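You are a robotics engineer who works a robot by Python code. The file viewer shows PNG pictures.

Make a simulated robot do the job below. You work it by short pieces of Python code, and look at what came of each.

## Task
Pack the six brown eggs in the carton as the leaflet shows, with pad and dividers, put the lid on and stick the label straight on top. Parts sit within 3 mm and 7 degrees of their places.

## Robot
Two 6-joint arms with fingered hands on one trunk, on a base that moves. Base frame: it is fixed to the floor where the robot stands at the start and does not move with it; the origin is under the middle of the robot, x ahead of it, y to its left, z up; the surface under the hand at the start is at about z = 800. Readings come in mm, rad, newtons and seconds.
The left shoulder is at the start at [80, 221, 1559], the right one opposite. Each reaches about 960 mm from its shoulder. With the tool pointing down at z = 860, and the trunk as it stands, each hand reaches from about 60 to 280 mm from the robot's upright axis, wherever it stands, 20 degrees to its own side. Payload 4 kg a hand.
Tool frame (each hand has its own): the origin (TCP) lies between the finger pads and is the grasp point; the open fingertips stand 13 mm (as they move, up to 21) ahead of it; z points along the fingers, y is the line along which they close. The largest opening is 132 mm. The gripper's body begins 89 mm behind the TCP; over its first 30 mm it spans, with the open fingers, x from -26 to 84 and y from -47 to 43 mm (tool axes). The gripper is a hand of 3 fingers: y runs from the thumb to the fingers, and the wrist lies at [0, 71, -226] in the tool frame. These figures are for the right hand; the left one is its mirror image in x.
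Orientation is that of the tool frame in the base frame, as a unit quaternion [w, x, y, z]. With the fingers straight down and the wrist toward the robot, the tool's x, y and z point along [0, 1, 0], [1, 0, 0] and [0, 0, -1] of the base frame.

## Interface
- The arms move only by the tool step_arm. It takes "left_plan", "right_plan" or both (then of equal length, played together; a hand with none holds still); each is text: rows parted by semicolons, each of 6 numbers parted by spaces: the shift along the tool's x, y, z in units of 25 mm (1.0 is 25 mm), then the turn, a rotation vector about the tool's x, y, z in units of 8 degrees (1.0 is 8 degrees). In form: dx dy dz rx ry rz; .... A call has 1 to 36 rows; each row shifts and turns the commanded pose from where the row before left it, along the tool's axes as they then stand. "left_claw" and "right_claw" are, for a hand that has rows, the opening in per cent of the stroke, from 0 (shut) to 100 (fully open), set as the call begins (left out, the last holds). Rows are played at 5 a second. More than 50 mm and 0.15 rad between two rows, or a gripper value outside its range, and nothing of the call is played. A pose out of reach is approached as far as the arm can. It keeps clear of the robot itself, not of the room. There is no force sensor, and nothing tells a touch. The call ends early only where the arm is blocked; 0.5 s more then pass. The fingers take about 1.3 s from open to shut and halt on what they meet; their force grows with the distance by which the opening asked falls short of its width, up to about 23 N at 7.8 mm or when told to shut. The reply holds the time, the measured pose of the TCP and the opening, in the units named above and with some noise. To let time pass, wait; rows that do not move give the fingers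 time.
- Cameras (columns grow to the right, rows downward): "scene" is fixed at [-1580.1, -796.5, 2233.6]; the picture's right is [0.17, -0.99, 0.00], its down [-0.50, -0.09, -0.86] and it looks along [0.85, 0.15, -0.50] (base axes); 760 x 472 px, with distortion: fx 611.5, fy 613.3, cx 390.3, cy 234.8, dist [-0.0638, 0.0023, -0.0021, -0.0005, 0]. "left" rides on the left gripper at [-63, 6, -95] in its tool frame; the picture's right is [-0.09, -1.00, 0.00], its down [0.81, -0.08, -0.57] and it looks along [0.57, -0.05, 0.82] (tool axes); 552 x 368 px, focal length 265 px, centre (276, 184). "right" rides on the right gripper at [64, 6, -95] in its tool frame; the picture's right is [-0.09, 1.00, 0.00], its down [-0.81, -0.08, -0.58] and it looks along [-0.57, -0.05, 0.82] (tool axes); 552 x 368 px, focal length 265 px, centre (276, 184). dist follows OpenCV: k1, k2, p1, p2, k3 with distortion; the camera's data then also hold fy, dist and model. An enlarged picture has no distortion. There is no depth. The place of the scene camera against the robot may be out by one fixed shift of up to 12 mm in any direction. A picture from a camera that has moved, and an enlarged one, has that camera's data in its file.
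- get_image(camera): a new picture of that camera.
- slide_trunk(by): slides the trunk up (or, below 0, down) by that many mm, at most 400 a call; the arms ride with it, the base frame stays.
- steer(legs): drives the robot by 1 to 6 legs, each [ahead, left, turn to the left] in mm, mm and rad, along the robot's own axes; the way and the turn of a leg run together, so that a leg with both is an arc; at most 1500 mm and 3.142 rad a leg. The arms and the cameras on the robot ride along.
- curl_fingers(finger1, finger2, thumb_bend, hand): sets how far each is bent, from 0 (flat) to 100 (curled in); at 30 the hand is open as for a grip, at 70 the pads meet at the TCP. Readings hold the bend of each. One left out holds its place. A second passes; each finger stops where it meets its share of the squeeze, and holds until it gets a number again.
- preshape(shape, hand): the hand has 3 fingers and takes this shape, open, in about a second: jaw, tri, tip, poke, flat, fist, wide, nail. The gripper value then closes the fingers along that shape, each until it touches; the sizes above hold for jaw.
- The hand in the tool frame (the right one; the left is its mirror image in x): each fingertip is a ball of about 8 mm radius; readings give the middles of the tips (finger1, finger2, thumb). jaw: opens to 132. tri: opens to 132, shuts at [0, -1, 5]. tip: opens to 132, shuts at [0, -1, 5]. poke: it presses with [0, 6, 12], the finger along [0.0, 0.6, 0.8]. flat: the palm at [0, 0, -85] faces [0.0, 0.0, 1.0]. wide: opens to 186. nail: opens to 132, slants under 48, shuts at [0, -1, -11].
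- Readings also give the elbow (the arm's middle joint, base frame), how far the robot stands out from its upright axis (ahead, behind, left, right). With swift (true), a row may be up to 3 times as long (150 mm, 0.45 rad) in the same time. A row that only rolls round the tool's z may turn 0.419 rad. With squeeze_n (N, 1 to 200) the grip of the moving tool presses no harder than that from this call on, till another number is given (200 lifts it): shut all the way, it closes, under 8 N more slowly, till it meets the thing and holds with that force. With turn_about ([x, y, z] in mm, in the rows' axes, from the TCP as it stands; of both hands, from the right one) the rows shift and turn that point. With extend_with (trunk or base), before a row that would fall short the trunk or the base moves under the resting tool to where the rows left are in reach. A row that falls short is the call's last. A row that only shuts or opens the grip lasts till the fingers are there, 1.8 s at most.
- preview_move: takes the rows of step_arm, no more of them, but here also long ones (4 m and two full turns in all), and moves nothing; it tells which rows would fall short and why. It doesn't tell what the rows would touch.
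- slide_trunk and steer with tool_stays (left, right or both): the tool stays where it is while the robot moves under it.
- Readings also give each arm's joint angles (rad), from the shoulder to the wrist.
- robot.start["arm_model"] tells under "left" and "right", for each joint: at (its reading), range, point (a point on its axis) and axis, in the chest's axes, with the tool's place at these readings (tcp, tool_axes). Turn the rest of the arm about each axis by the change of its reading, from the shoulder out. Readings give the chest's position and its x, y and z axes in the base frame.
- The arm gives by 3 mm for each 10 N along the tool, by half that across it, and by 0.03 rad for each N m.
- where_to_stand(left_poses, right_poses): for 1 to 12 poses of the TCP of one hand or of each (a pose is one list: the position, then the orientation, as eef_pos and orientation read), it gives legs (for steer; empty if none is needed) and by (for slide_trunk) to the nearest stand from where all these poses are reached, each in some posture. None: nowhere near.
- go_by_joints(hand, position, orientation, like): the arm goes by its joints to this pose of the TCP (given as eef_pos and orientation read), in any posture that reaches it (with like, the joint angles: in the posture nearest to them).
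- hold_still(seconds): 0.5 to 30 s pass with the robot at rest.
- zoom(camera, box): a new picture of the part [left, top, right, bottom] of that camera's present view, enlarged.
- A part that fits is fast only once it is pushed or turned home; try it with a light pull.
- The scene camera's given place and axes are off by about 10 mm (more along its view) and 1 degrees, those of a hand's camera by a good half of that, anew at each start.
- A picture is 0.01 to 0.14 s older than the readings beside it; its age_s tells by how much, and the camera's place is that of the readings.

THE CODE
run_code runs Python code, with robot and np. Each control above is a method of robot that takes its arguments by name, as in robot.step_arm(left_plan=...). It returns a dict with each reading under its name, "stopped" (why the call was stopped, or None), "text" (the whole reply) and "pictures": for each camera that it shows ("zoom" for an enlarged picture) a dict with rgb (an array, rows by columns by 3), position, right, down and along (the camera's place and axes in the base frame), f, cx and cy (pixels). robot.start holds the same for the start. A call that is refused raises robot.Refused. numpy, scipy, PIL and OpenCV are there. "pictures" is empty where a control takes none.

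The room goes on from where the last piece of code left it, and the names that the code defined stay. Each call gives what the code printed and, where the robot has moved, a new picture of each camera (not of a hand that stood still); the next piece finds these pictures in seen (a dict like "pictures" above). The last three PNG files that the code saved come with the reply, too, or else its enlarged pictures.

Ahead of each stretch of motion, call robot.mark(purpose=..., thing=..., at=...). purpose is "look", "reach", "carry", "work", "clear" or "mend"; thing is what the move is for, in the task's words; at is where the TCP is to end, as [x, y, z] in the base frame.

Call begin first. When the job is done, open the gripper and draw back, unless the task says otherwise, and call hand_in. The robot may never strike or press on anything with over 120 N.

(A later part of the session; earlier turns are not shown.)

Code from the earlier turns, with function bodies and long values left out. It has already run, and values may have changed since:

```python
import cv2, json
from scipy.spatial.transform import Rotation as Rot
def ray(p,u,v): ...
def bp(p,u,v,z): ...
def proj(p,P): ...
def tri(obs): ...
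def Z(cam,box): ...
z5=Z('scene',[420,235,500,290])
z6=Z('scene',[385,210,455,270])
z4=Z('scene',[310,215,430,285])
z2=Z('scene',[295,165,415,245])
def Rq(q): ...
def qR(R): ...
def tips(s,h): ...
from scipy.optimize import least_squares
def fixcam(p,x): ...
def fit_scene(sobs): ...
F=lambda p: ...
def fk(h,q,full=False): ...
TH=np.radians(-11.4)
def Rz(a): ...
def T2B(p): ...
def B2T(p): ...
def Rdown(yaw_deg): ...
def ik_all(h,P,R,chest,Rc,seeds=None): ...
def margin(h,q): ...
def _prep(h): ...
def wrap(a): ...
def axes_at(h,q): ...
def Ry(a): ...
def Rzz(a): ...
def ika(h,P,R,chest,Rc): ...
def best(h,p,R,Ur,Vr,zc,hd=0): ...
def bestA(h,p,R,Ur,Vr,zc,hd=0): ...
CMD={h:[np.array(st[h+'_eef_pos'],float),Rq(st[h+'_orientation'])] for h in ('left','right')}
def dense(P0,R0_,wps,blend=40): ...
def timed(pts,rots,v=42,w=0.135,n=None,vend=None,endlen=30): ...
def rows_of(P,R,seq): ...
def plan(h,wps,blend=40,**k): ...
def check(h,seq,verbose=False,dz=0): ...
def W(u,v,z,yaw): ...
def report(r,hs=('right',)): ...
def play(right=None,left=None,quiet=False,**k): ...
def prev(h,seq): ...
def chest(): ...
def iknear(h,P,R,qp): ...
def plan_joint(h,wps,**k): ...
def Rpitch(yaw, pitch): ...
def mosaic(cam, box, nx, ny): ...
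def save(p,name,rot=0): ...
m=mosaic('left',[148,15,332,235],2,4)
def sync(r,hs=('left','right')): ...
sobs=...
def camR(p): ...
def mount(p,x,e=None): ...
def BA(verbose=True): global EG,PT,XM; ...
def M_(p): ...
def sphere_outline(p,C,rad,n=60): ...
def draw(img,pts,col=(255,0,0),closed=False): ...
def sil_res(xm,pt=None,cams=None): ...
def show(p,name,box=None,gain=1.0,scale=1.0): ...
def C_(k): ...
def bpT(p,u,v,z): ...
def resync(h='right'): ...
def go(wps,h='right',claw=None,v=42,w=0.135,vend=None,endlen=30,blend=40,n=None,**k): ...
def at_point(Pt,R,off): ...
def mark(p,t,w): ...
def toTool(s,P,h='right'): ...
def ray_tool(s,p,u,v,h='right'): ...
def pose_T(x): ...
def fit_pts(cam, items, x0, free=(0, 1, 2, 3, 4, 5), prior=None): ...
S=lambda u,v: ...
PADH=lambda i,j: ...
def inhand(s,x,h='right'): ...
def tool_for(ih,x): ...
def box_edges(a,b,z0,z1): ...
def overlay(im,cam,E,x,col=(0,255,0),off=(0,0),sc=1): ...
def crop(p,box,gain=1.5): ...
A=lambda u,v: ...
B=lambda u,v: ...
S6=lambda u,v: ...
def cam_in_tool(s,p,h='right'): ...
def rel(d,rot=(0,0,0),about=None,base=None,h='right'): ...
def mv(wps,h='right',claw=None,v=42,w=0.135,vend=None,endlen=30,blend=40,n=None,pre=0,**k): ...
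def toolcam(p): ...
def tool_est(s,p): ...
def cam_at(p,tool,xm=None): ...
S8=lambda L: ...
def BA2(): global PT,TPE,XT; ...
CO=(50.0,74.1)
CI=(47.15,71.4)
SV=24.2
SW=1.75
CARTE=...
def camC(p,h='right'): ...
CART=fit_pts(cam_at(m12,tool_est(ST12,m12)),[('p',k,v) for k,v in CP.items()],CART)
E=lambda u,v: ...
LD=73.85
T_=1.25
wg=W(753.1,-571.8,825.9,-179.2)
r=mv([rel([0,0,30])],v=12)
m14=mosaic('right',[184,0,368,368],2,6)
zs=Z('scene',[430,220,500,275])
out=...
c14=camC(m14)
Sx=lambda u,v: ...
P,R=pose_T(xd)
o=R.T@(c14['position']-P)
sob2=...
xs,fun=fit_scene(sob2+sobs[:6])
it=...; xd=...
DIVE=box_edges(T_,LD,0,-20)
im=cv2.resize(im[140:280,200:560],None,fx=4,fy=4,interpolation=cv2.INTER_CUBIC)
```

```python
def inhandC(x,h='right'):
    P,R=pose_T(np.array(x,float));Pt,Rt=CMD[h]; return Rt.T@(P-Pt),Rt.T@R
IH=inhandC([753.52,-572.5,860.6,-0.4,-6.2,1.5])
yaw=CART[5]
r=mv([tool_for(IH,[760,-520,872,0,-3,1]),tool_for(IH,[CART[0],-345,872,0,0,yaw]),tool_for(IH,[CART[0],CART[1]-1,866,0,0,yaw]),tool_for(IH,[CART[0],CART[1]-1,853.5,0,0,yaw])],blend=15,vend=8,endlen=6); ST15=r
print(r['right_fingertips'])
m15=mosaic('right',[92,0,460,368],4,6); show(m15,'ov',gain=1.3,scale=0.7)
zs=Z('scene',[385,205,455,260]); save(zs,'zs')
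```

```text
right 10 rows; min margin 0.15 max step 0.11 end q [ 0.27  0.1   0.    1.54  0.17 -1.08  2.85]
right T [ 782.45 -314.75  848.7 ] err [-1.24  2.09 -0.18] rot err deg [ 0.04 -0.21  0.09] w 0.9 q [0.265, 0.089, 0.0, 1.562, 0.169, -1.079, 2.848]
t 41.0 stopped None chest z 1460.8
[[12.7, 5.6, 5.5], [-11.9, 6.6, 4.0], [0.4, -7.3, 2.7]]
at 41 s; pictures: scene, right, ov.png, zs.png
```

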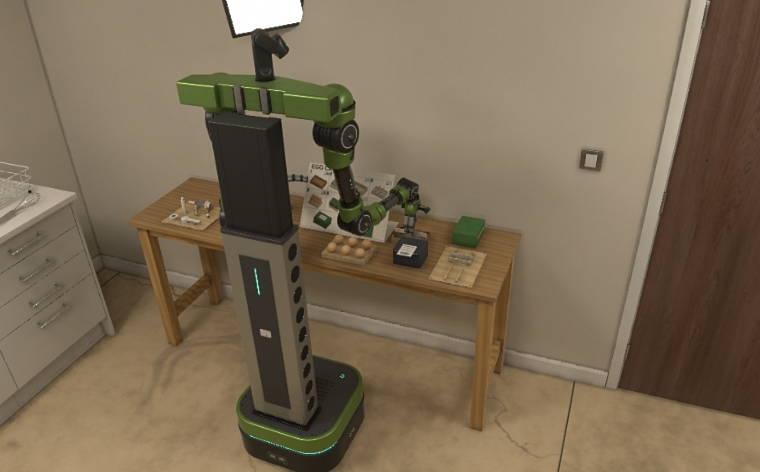

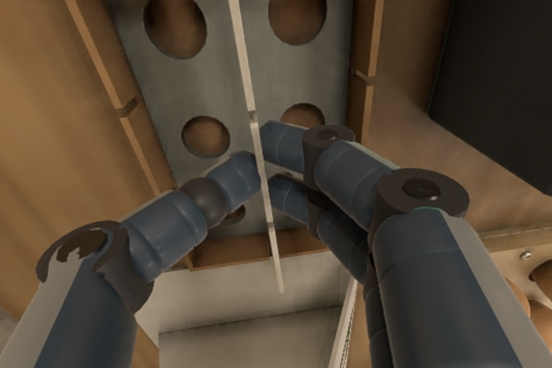

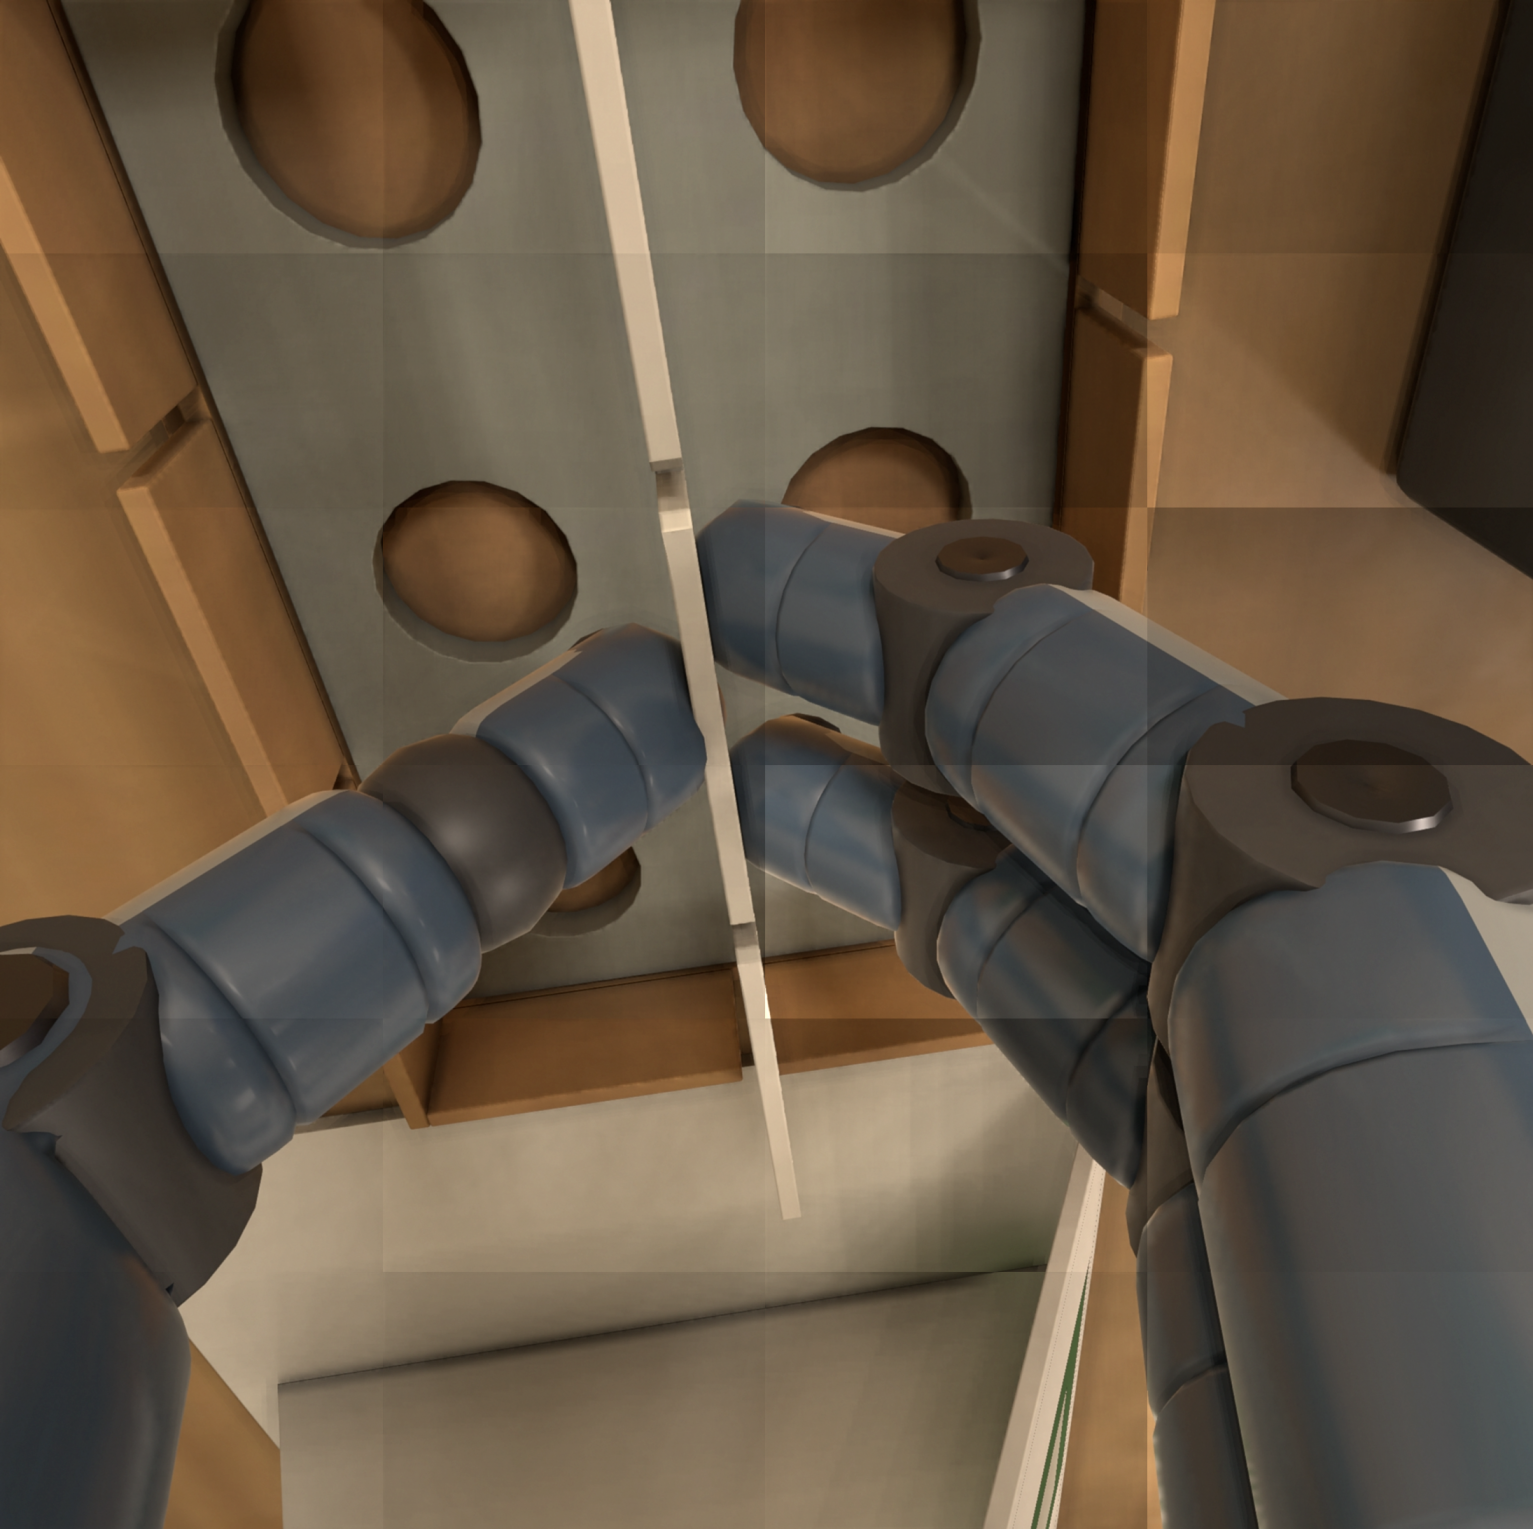

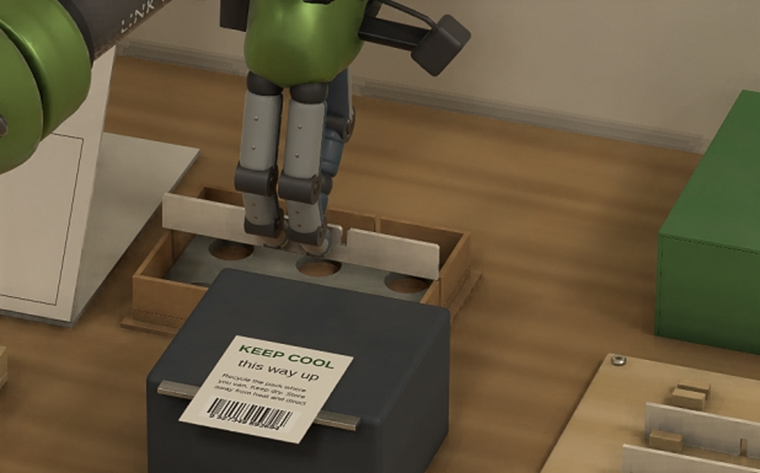

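```python
c15=camC(m15)
HP=24.2; PH=lambda i,j:(HP*i,2*HP*j,-20)
fo=((CO[0],-70,0),(CO[0],70,0)); no=((-CO[0],-70,0),(-CO[0],70,0)); fi=((CI[0],-70,0),(CI[0],70,0)); ni=((-CI[0],-70,0),(-CI[0],70,0))
it=[('p',(CO[0],-SV-SW,0),Sx(101,452)),('p',(CI[0],-SV-SW,0),Sx(128,449)),('p',(CO[0],-SV+SW,0),Sx(117,491)),('p',(CI[0],-SV+SW,0),Sx(143,487)),('p',(-CI[0],-SV-SW,0),Sx(1150,318)),('p',(-CO[0],-SV-SW,0),Sx(1177,315)),('p',(-CI[0],-SV+SW,0),Sx(1146,357)),('p',(-CO[0],-SV+SW,0),Sx(1172,354)),
('p',(CO[0],CO[1],0),Sx(412,1129)),('p',(SW,CO[1],0),Sx(742,1080)),('l',(CO[0],CO[1],0),(0,CO[1],0),Sx(990,1044)),('l',*no,Sx(1216,1)),('l',*ni,Sx(1183,1)),('l',*fo,Sx(1,213)),('l',*fi,Sx(1,157)),('l',*fo,Sx(267,815))]
xc=fit_pts(c15,it,CART); xc4=fit_pts(c15,it,CART,free=(0,1,2,5))
def obj_now(ih,h='right'):
    Pt,Rt=CMD[h]; return np.r_[B2T(Pt+Rt@ih[0]),np.degrees(Rot.from_matrix(Rz(-TH)@Rt@ih[1]).as_rotvec())]
xo=obj_now(IH); print('divider',xo)
def ends(xo,xc,pts):
    P,R=pose_T(xo);Pc,Rc=pose_T(xc)
    for p in pts: print(p,'in carton frame',Rc.T@(P+R@np.array(p)-Pc))
ends(xo,xc,[(0,72.5,-20),(0,-72.5,-20),(0,0,0)])
im=crop(m15,(800,0,1300,1800),1.3); overlay(im,c15,DIVE,xo,(255,0,0),off=(800,0)); overlay(im,c15,CARTE,xc,off=(800,0)); show(im,'ov')
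```

```text
pose [ 786.03 -318.21  831.18    0.24    0.18    0.03] rms px 3.6 max 13.4
pose [ 785.98 -318.19  831.11    0.      0.     -0.02] rms px 3.8 max 14.5
divider [ 784.6  -317.58  853.5     0.      0.      0.39]
(0, 72.5, -20) in carton frame [-1.88 73.13  2.01]
(0, -72.5, -20) in carton frame [ -0.99 -71.86   2.62]
(0, 0, 0) in carton frame [-1.5   0.72 22.31]
at 41 s; pictures: ov.png
```

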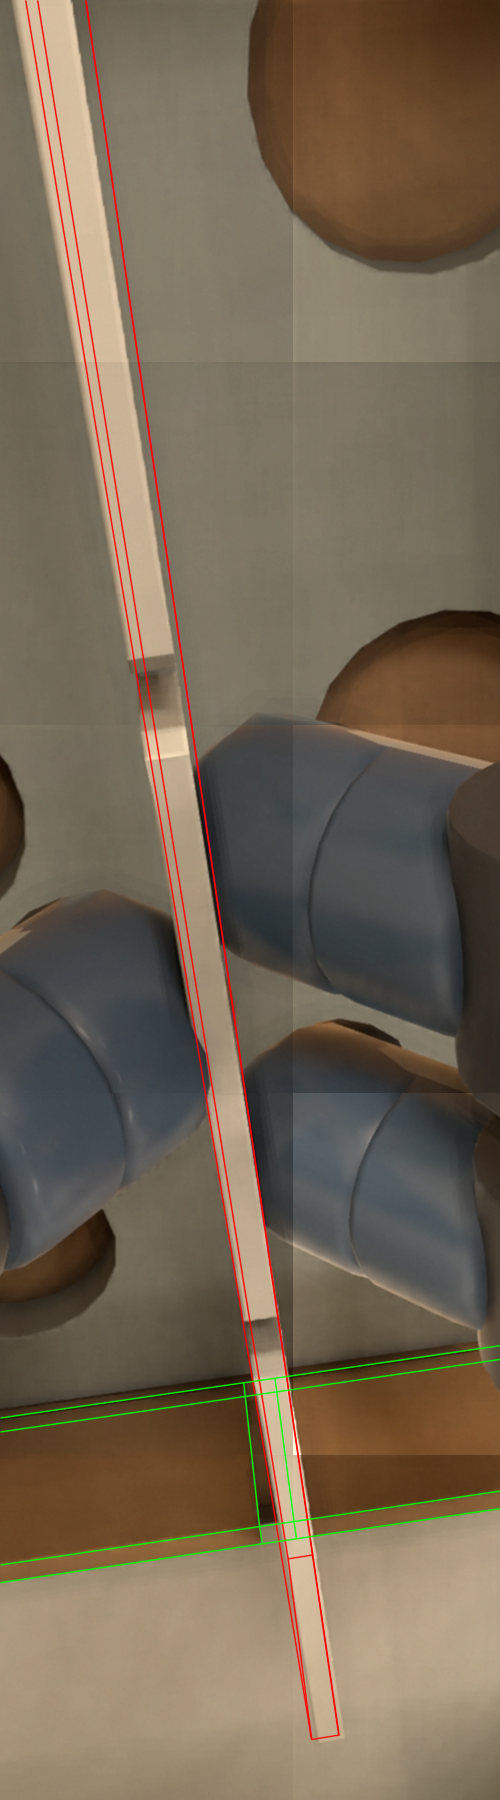

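```python
from scipy.ndimage import map_coordinates, gaussian_filter
def handmask(p):
    im=gaussian_filter(p['rgb'].astype(float),(2,2,0)); m=(im[...,2]>im[...,0]*1.02)&(im.sum(2)>20)
    return cv2.dilate(m.astype(np.uint8),np.ones((25,25),np.uint8))>0
def edgefit(cam,segs,x0,free=(0,1,2,3,4,5),search=(14,6,4),step=2.0,thr=1.2,mask=None,vis=None,prior=None,sc=0.7,gain=1.4):
    g=gaussian_filter(cam['rgb'].astype(float),(1.2,1.2,0)); Hh,Ww=g.shape[:2]; x=np.array(x0,float);x00=x.copy();free=list(free)
    X=[];D=[]
    for a,b in segs:
        a=np.array(a,float);b=np.array(b,float);L=np.linalg.norm(b-a);n=max(2,int(L/step))
        for t in (np.arange(n)+.5)/n*(0.9 if L>6 else .6)+(0.05 if L>6 else .2): X.append(a+(b-a)*t);D.append((b-a)/L)
    X=np.array(X);D=np.array(D)
    for sr in search:
        P,R=pose_T(x);uv=proj(cam,P+X@R.T);tg=proj(cam,P+(X+D*.1)@R.T)-uv;tg/=np.linalg.norm(tg,axis=1)[:,None];nr=np.c_[-tg[:,1],tg[:,0]]
        ok=(uv[:,0]>sr+2)&(uv[:,0]<Ww-sr-3)&(uv[:,1]>3)&(uv[:,1]<Hh-4)
        s=np.arange(-sr-1,sr+1.01,.5);tgt=uv.copy()
        for i in np.where(ok)[0]:
            if mask is not None and mask[int(uv[i,1]),int(uv[i,0])]: ok[i]=False;continue
            pr=0
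            for k in (-3,0,3):
                q=uv[i]+tg[i]*k+s[:,None]*nr[i];pr=pr+np.array([map_coordinates(g[...,c],[q[:,1],q[:,0]],order=1,mode='nearest') for c in range(3)])/3
            gr=np.linalg.norm(np.gradient(pr,.5,axis=1),axis=0);j=np.argmax(gr[2:-2]*np.exp(-(s[2:-2]/sr)**2*.5))+2
            if gr[j]<thr or gr[j]<gr[j-1] or gr[j]<gr[j+1]: ok[i]=False;continue
            den=gr[j-1]-2*gr[j]+gr[j+1];tgt[i]=uv[i]+nr[i]*(s[j]+(.25*(gr[j-1]-gr[j+1])/den if den<0 else 0))
        def f(y):
            xx=x.copy();xx[free]=y;P,R=pose_T(xx);r=((proj(cam,P+X[ok]@R.T)-tgt[ok])*nr[ok]).sum(1)
            return np.r_[r,(xx-x00)[free]/np.array(prior,float)[free]] if prior is not None else r
        so=least_squares(f,x[free],loss='cauchy',f_scale=1.5);x[free]=so.x
    print('edgefit',x,'n',ok.sum(),'of',len(ok),'med px %.2f'%np.median(np.abs(so.fun)))
    if vis:
        im=np.ascontiguousarray(np.clip(cam['rgb']*gain,0,255).astype(np.uint8)); overlay(im,cam,segs,x)
        for q in tgt[ok]: cv2.circle(im,tuple(int(round(t)) for t in q),3,(255,0,0),-1)
        show(im,vis,scale=sc)
    return x
def rim_segs():
    Sg=[]
    for s_ in (1,-1):
        for a,b in [(-CI[1],-SV-SW),(-SV+SW,SV-SW),(SV+SW,CI[1])]:
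            for u in (CO[0],CI[0]): Sg.append(((s_*u,a,0),(s_*u,b,0)))
        for a,b in [(-CI[0],-SW),(SW,CI[0])]:
            for v in (CO[1],CI[1]): Sg.append(((a,s_*v,0),(b,s_*v,0)))
        for v in (-SV-SW,-SV+SW,SV-SW,SV+SW): Sg.append(((s_*CO[0],v,0),(s_*CI[0],v,0)))
        for u in (-SW,SW): Sg.append(((u,s_*CO[1],0),(u,s_*CI[1],0)))
    return Sg
RIM=rim_segs()
hm=handmask(m15)
cv2.fillPoly(hm.view(np.uint8),[np.array([[(860,560),(980,505),(1100,540),(1533,690),(1533,1529),(1130,1529),(1130,1200),(890,1000)]])[0].__truediv__(.7).astype(np.int32),(np.array([(0,900),(330,780),(450,720),(600,900),(300,1140),(190,1529),(0,1529)])/.7).astype(np.int32)],1)
xc=edgefit(c15,RIM,xc,mask=hm,vis='ov',sc=0.6)
NW=2.9
LDS=[((s_*T_,a,0),(s_*T_,b,0)) for s_ in(1,-1) for a,b in [(-LD,-SV-NW),(-SV+NW,SV-NW),(SV+NW,LD)]]+[((-T_,v,0),(T_,v,0)) for v in (-SV-NW,-SV+NW,SV-NW,SV+NW,LD)]
xo=edgefit(c15,LDS,xo,free=(0,1,2,3,5),search=(16,6,4),prior=[3,3,1,.5,1,2])
ends(xo,xc,[(0,72.5,-20),(0,-72.5,-20),(0,0,0)])
P,R=pose_T(xo); print('camera in divider frame',R.T@(c15['position']-P))
show(np.hstack([crop(m15,(880,600,1080,850),1.3),crop(m15,(980,1230,1180,1480),1.3),crop(m15,(770,0,970,250),1.3)]),'ov2',scale=2.5)
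```

```text
edgefit [ 786.17 -318.19  831.26    0.17    0.34    0.1 ] n 147 of 464 med px 0.29
edgefit [ 784.72 -317.58  853.19    0.57    0.      0.9 ] n 85 of 144 med px 0.31
(0, 72.5, -20) in carton frame [-2.49 73.31  2.41]
(0, -72.5, -20) in carton frame [ -0.44 -71.67   1.42]
(0, 0, 0) in carton frame [-1.58  0.68 21.92]
camera in divider frame [ -1.88 -55.79  82.03]
at 41 s; pictures: ov.png, ov2.png
```

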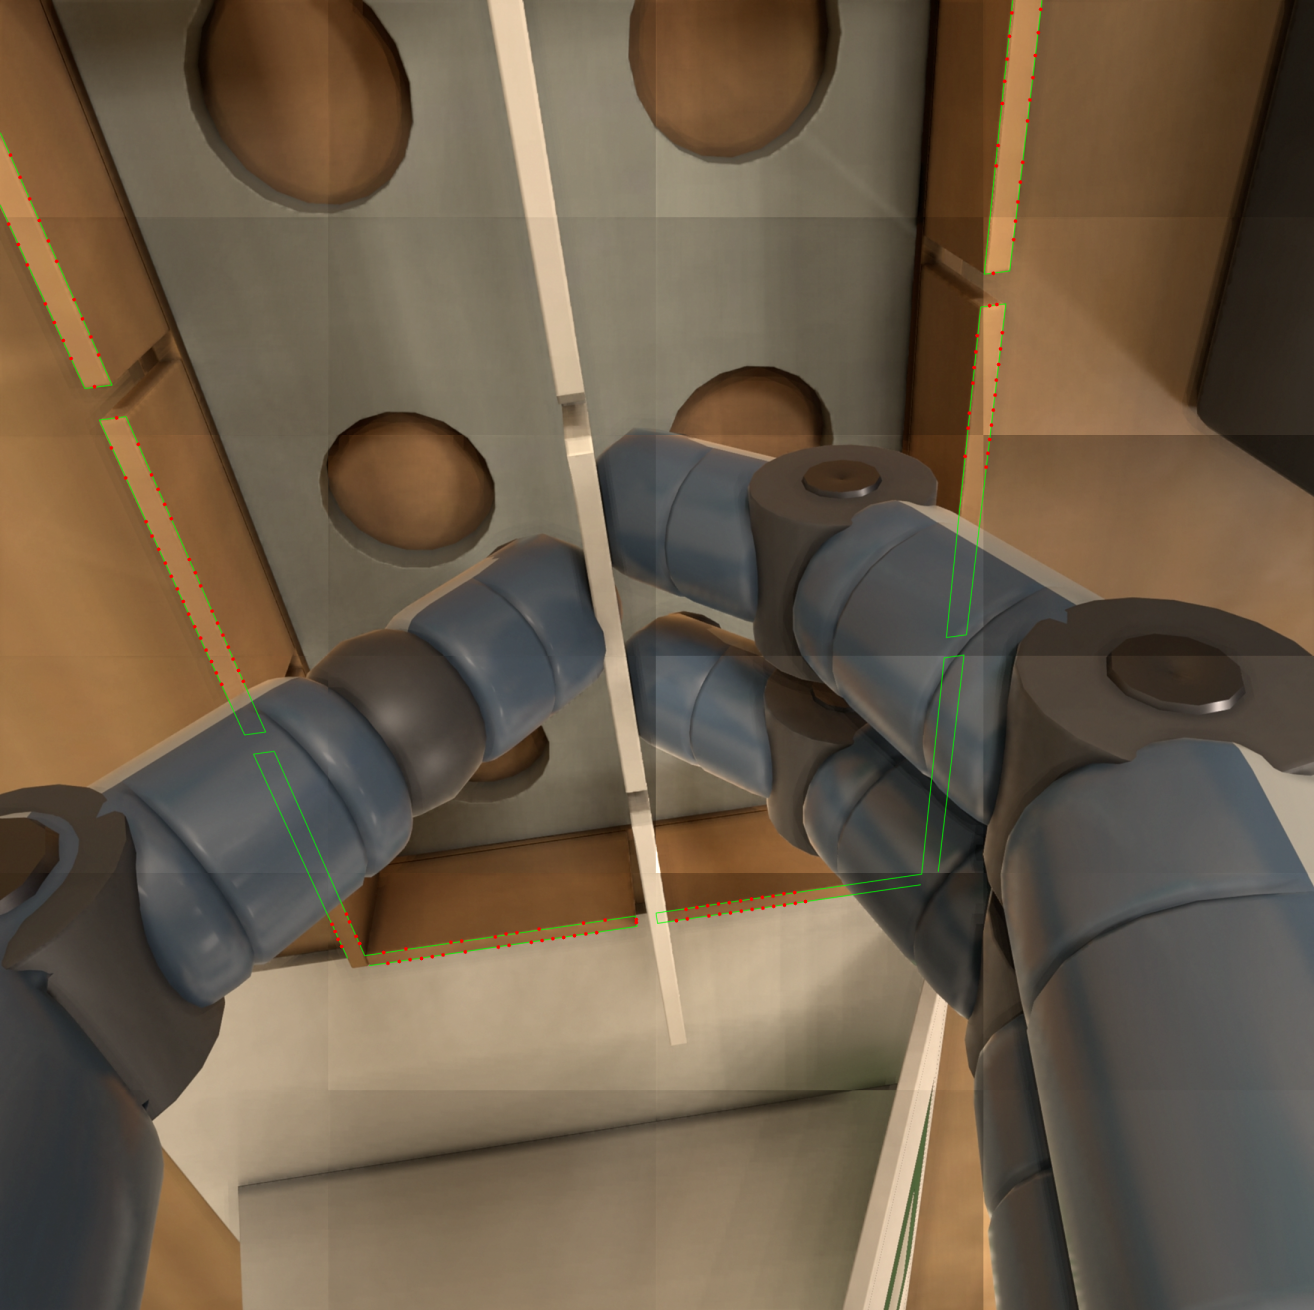

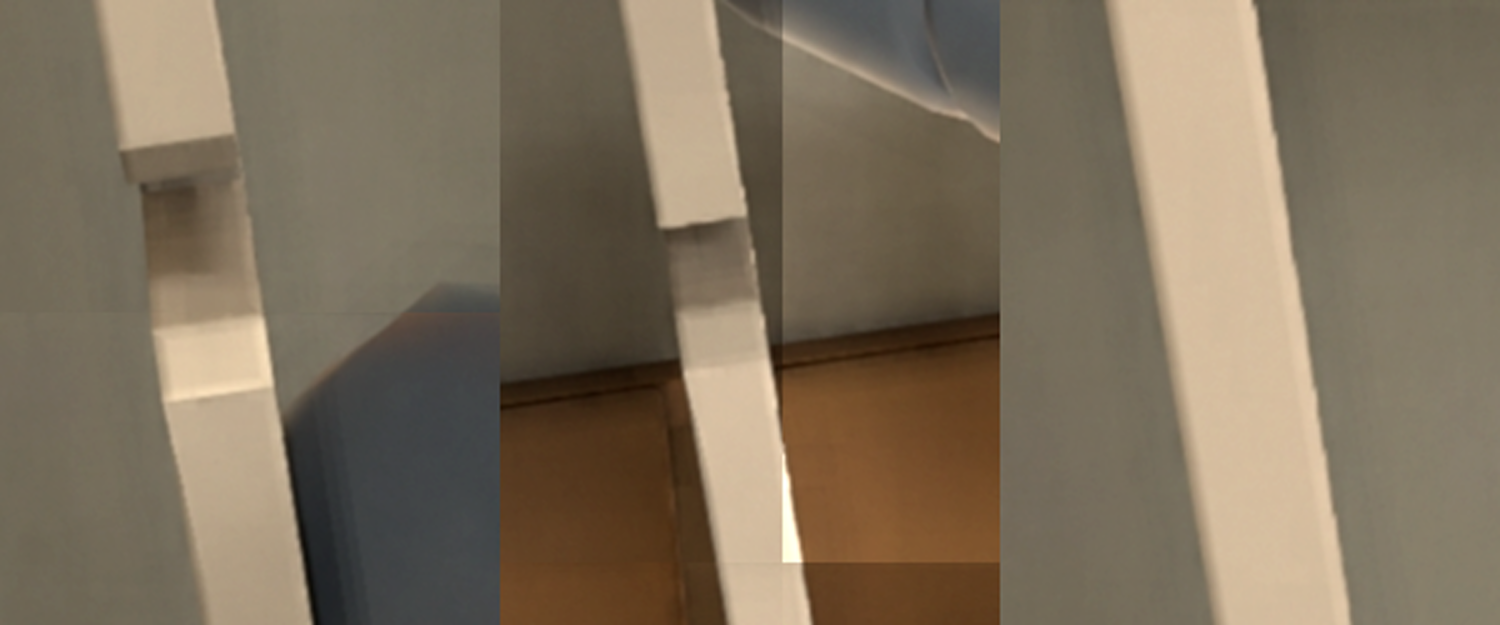

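```python
HM_DIV=hm
def in_carton(xc,p,rot=(0,0,0)):
    P,R=pose_T(xc); return np.r_[B2T(P+R@np.array(p,float)),np.degrees(Rot.from_matrix(Rz(-TH)@R@Rot.from_rotvec(np.radians(rot)).as_matrix()).as_rotvec())]
IH=inhandC(xo)
r=mv([tool_for(IH,in_carton(xc,[0,0,21.6]))],v=3,n=2)
def look_div(vis=None):
    global xc,xo,IH,m
    m=mosaic('right',[92,0,460,368],4,6); c=camC(m); hmk=HM_DIV|handmask(m)
    xc=edgefit(c,RIM,xc,mask=hmk,search=(20,8,4),vis=vis,sc=0.6)
    xo=edgefit(c,LDS,obj_now(IH),free=(0,1,2,3,5),search=(16,6,4),prior=[3,3,1,.5,1,2]); IH=inhandC(xo)
    ends(xo,xc,[(0,72.5,-20),(0,-72.5,-20),(0,0,0)])
    P,R=pose_T(xo); print('camera in divider frame',R.T@(c['position']-P))
look_div()
show(np.hstack([crop(m,(880,600,1080,850),1.3),crop(m,(980,1330,1180,1580),1.3),crop(m,(770,0,970,250),1.3)]),'ov2',scale=2.5)
```

```text
right 2 rows; min margin 0.13 max step 0.03 end q [ 0.26  0.11  0.    1.53  0.15 -1.08  2.87]
right T [ 785.84 -315.9   847.6 ] err [ 0.59  1.63 -0.95] rot err deg [ 0.1  -0.01  0.02] w 0.9 q [0.264, 0.099, 0.0, 1.552, 0.154, -1.086, 2.869]
t 41.6 stopped None chest z 1460.8
edgefit [ 786.33 -317.49  830.82   -0.09    0.26    0.01] n 151 of 464 med px 0.29
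edgefit [ 786.3  -318.05  852.47    0.53    0.34    0.09] n 105 of 144 med px 0.38
(0, 72.5, -20) in carton frame [-0.26 72.12  2.43]
(0, -72.5, -20) in carton frame [ -0.06 -72.88   0.87]
(0, 0, 0) in carton frame [-0.13 -0.59 21.65]
camera in divider frame [ -1.87 -55.49  82.76]
at 42 s; pictures: scene, ov2.png
```

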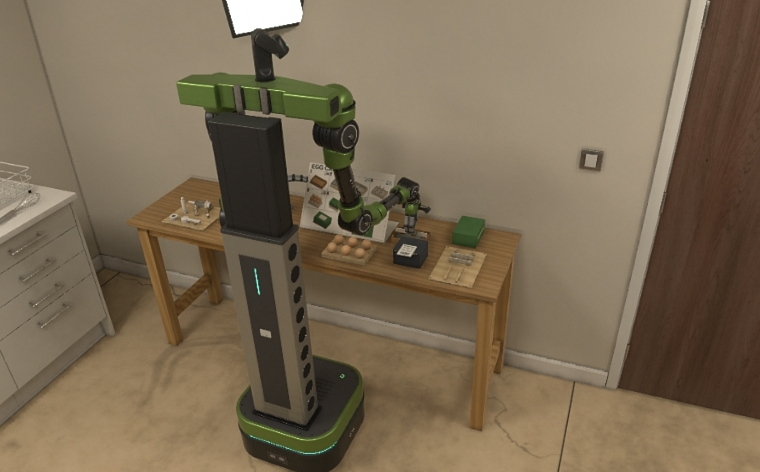

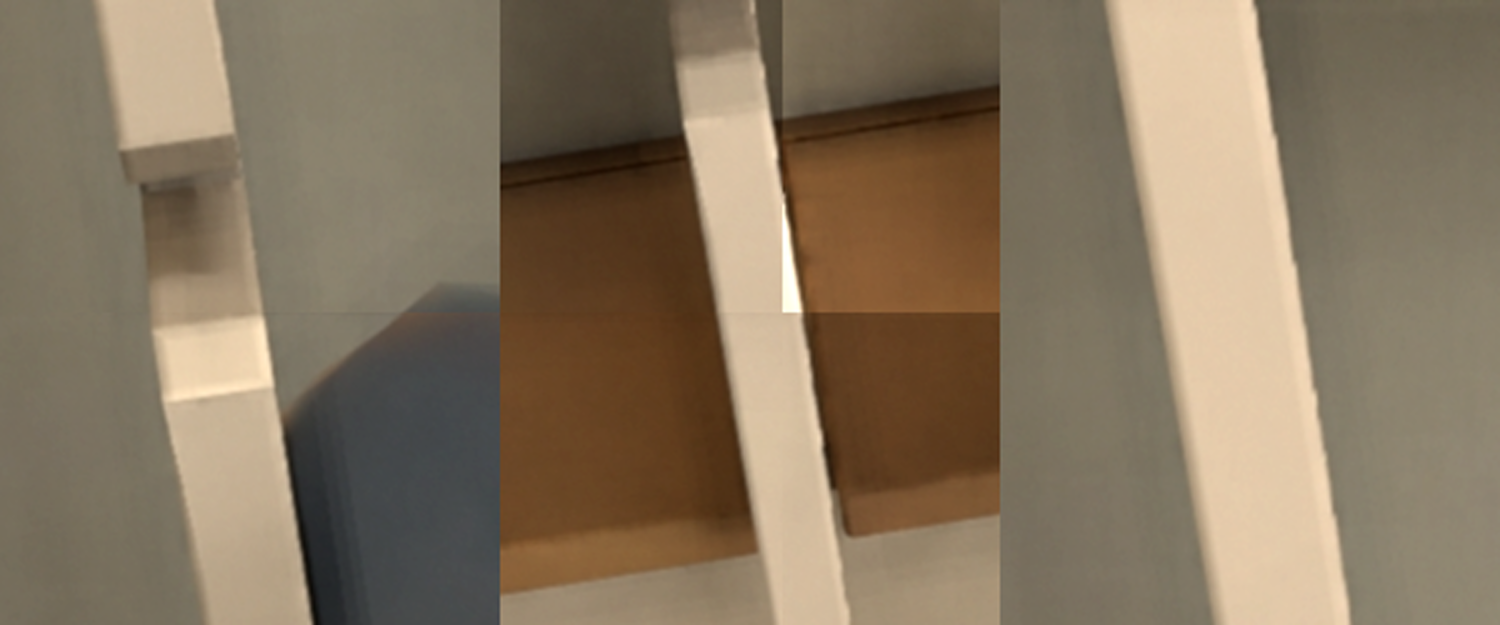

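```python
r=mv([rel([0.1,0.4,-8])],v=2.5); print(r['right_fingertips'])
look_div(); zs=Z('scene',[385,205,455,260]); save(zs,'zs')
```

```text
right 5 rows; min margin 0.13 max step 0.02 end q [ 0.26  0.11  0.    1.51  0.15 -1.06  2.87]
right T [ 783.94 -316.59  840.8 ] err [-1.41  0.54  0.25] rot err deg [ 0.1  -0.01  0.02] w 0.8 q [0.262, 0.101, 0.0, 1.525, 0.154, -1.061, 2.868]
t 43.0 stopped None chest z 1460.8
[[12.7, 5.6, 5.5], [-11.9, 6.6, 4.0], [0.4, -7.3, 2.7]]
edgefit [ 786.45 -317.46  830.9    -0.06    0.11    0.17] n 131 of 464 med px 0.24
edgefit [ 786.4  -317.62  844.43    0.65    0.34    0.12] n 105 of 144 med px 0.27
(0, 72.5, -20) in carton frame [-0.1  72.56 -5.57]
(0, -72.5, -20) in carton frame [ -0.22 -72.43  -7.37]
(0, 0, 0) in carton frame [-0.08 -0.18 13.53]
camera in divider frame [ -1.9  -55.35  82.92]
at 43 s; pictures: scene, right, zs.png
```

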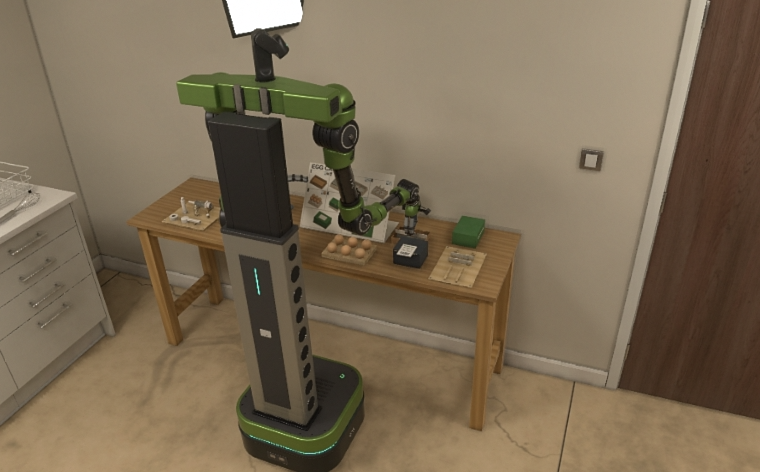

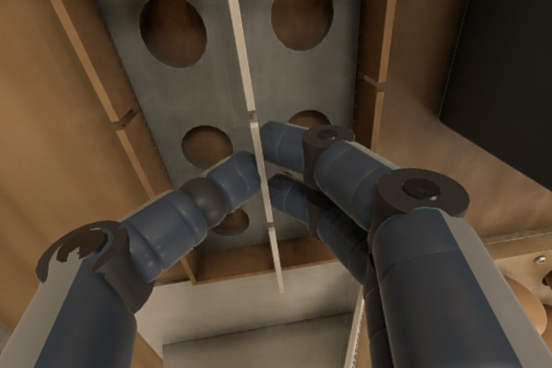

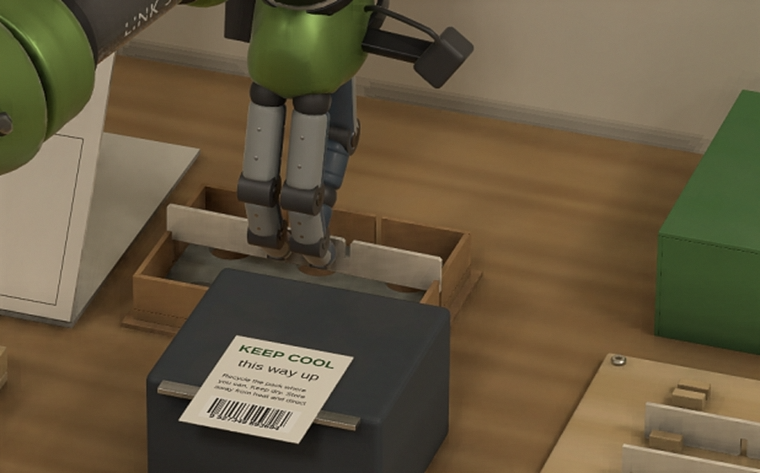

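```python
r=mv([rel([0,0.1,-13.9])],v=4.5); print(r['right_fingertips'])
look_div(); zs=Z('scene',[385,205,455,260]); save(zs,'zs')
```

```text
right 5 rows; min margin 0.13 max step 0.02 end q [ 0.26  0.12  0.    1.46  0.15 -1.01  2.86]
right T [ 785.14 -316.96  826.5 ] err [-0.21  0.07 -0.15] rot err deg [ 0.1  -0.01  0.02] w 0.8 q [0.262, 0.106, 0.0, 1.48, 0.157, -1.021, 2.859]
t 44.3 stopped None chest z 1460.8
[[12.7, 5.6, 5.5], [-11.9, 6.6, 4.0], [0.4, -7.3, 2.7]]
edgefit [ 786.02 -316.92  830.43   -0.04    0.11    0.14] n 128 of 464 med px 0.28
edgefit [ 786.39 -317.73  831.24   -0.83    0.34    0.2 ] n 114 of 144 med px 0.12
(0, 72.5, -20) in carton frame [  0.2   71.4  -20.19]
(0, -72.5, -20) in carton frame [  0.37 -73.58 -18.18]
(0, 0, 0) in carton frame [ 0.36 -0.81  0.81]
camera in divider frame [ -1.97 -57.24  80.75]
at 44 s; pictures: scene, right, zs.png
```

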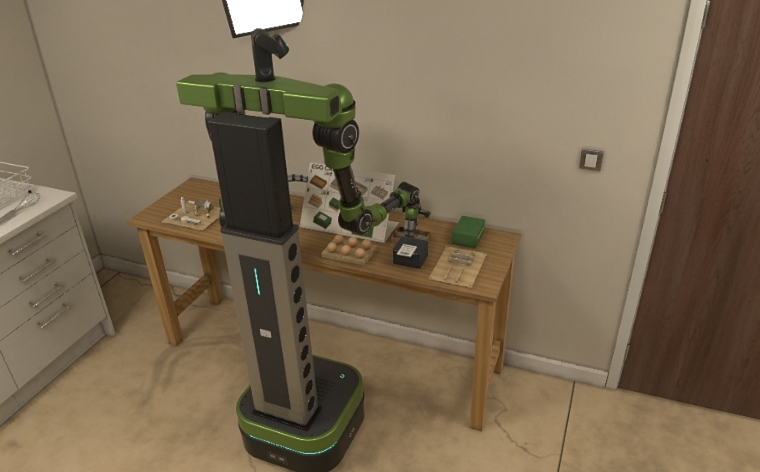

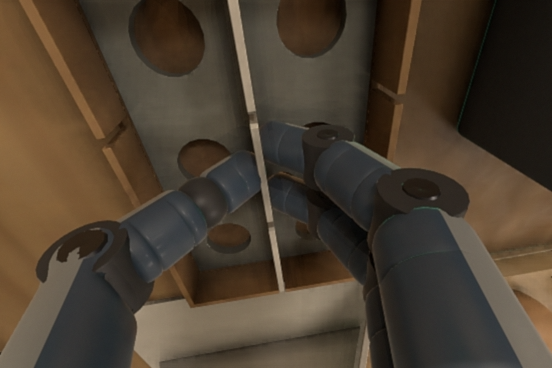

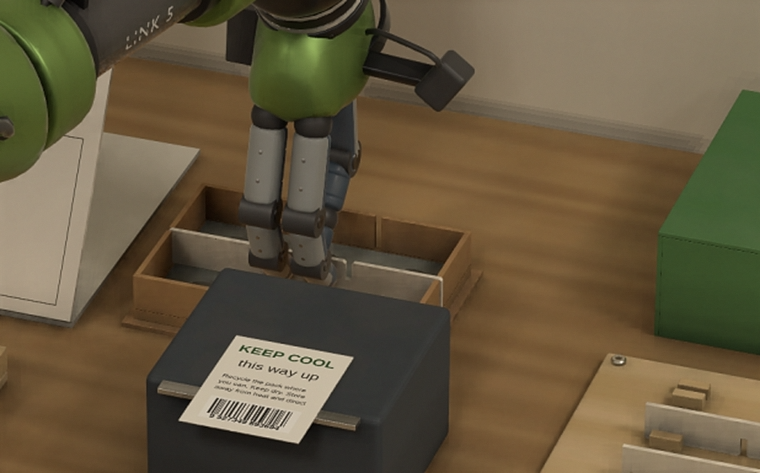

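```python
c=camC(m); im=crop(m,(950,1500,1300,1800),1.5); overlay(im,c,CARTE,xc,off=(950,1500))
a=cv2.resize(np.hstack([crop(m,(950,1500,1300,1800),1.5),im]),None,fx=2,fy=2,interpolation=cv2.INTER_CUBIC)
b=cv2.resize(zs['rgb'][200:350,130:480],None,fx=4,fy=4,interpolation=cv2.INTER_CUBIC)
show(np.vstack([a,b]),'ov')
```

```text
at 44 s; pictures: ov.png
```

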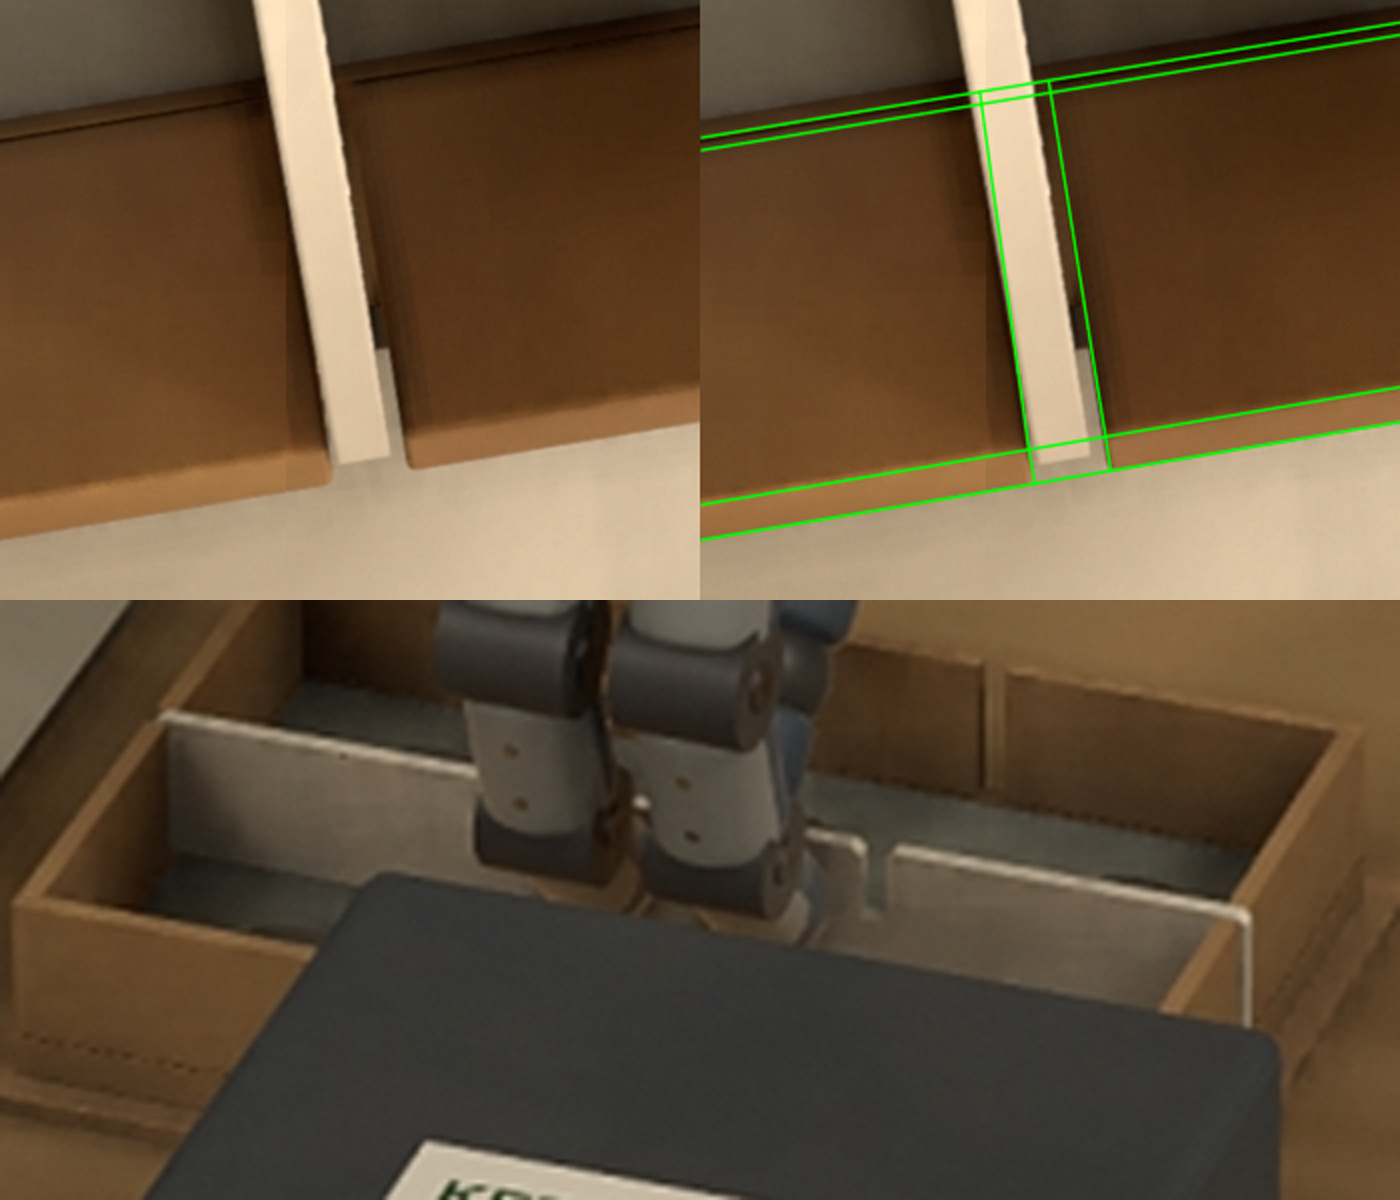

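```python
r=mv([rel([-0.2,0.8,0])],v=2)
mark('clear','long divider',rel([0,0,60]))
r=play(right=[tuple(CMD['right'])],right_claw=9); print(r['right_fingertips'])
r=mv([rel([0,0,30]),W(775,-350,890,-178)],v=30,blend=15); ST16=r
m16=mosaic('right',[138,0,414,306],3,5); c16=camC(m16)
xc=edgefit(c16,RIM,xc,mask=handmask(m16),search=(30,12,5),vis='ov',sc=0.7)
xo=edgefit(c16,LDS,in_carton(xc,[0,0,0]),free=(0,1,2,3,5),search=(12,6,4),mask=handmask(m16),prior=[3,3,.3,.2,1,2]); ends(xo,xc,[(0,72.5,0),(0,-72.5,0),(0,0,0)])
```

```text
right 2 rows; min margin 0.14 max step 0.02 end q [ 0.26  0.12  0.    1.46  0.15 -1.01  2.87]
right T [ 784.67 -316.65  826.4 ] err [-0.48 -0.42 -0.25] rot err deg [ 0.18 -0.08  0.01] w 0.8 q [0.262, 0.105, 0.0, 1.482, 0.157, -1.021, 2.861]
t 44.9 stopped None chest z 1460.8
right T [ 784.9  -315.79  826.3 ] err [-0.25  0.45 -0.35] rot err deg [ 0.1  -0.01  0.02] w 12.1 q [0.262, 0.105, 0.0, 1.48, 0.157, -1.019, 2.861]
t 46.3 stopped None chest z 1460.8
[[12.2, 13.9, 5.4], [-12.0, 13.8, 6.0], [-0.1, -15.1, 3.7]]
right 5 rows; min margin 0.13 max step 0.08 end q [ 0.37  0.05  0.    1.71  0.28 -1.12  2.7 ]
right T [ 774.54 -350.42  890.9 ] err [-0.46 -0.42  0.9 ] rot err deg [ 0.09 -0.07 -0.01] w 13.0 q [0.374, 0.038, 0.0, 1.728, 0.288, -1.122, 2.698]
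t 47.9 stopped None chest z 1460.8
edgefit [ 786.19 -317.44  830.4    -0.02    0.31    0.25] n 294 of 464 med px 0.41
edgefit [ 785.82 -317.43  830.29   -0.4     0.31    0.17] n 136 of 144 med px 0.07
(0, 72.5, 0) in carton frame [-0.26 72.51 -0.59]
(0, -72.5, 0) in carton frame [ -0.47 -72.49   0.37]
(0, 0, 0) in carton frame [-0.37  0.01 -0.11]
at 48 s; pictures: scene, right, ov.png
```

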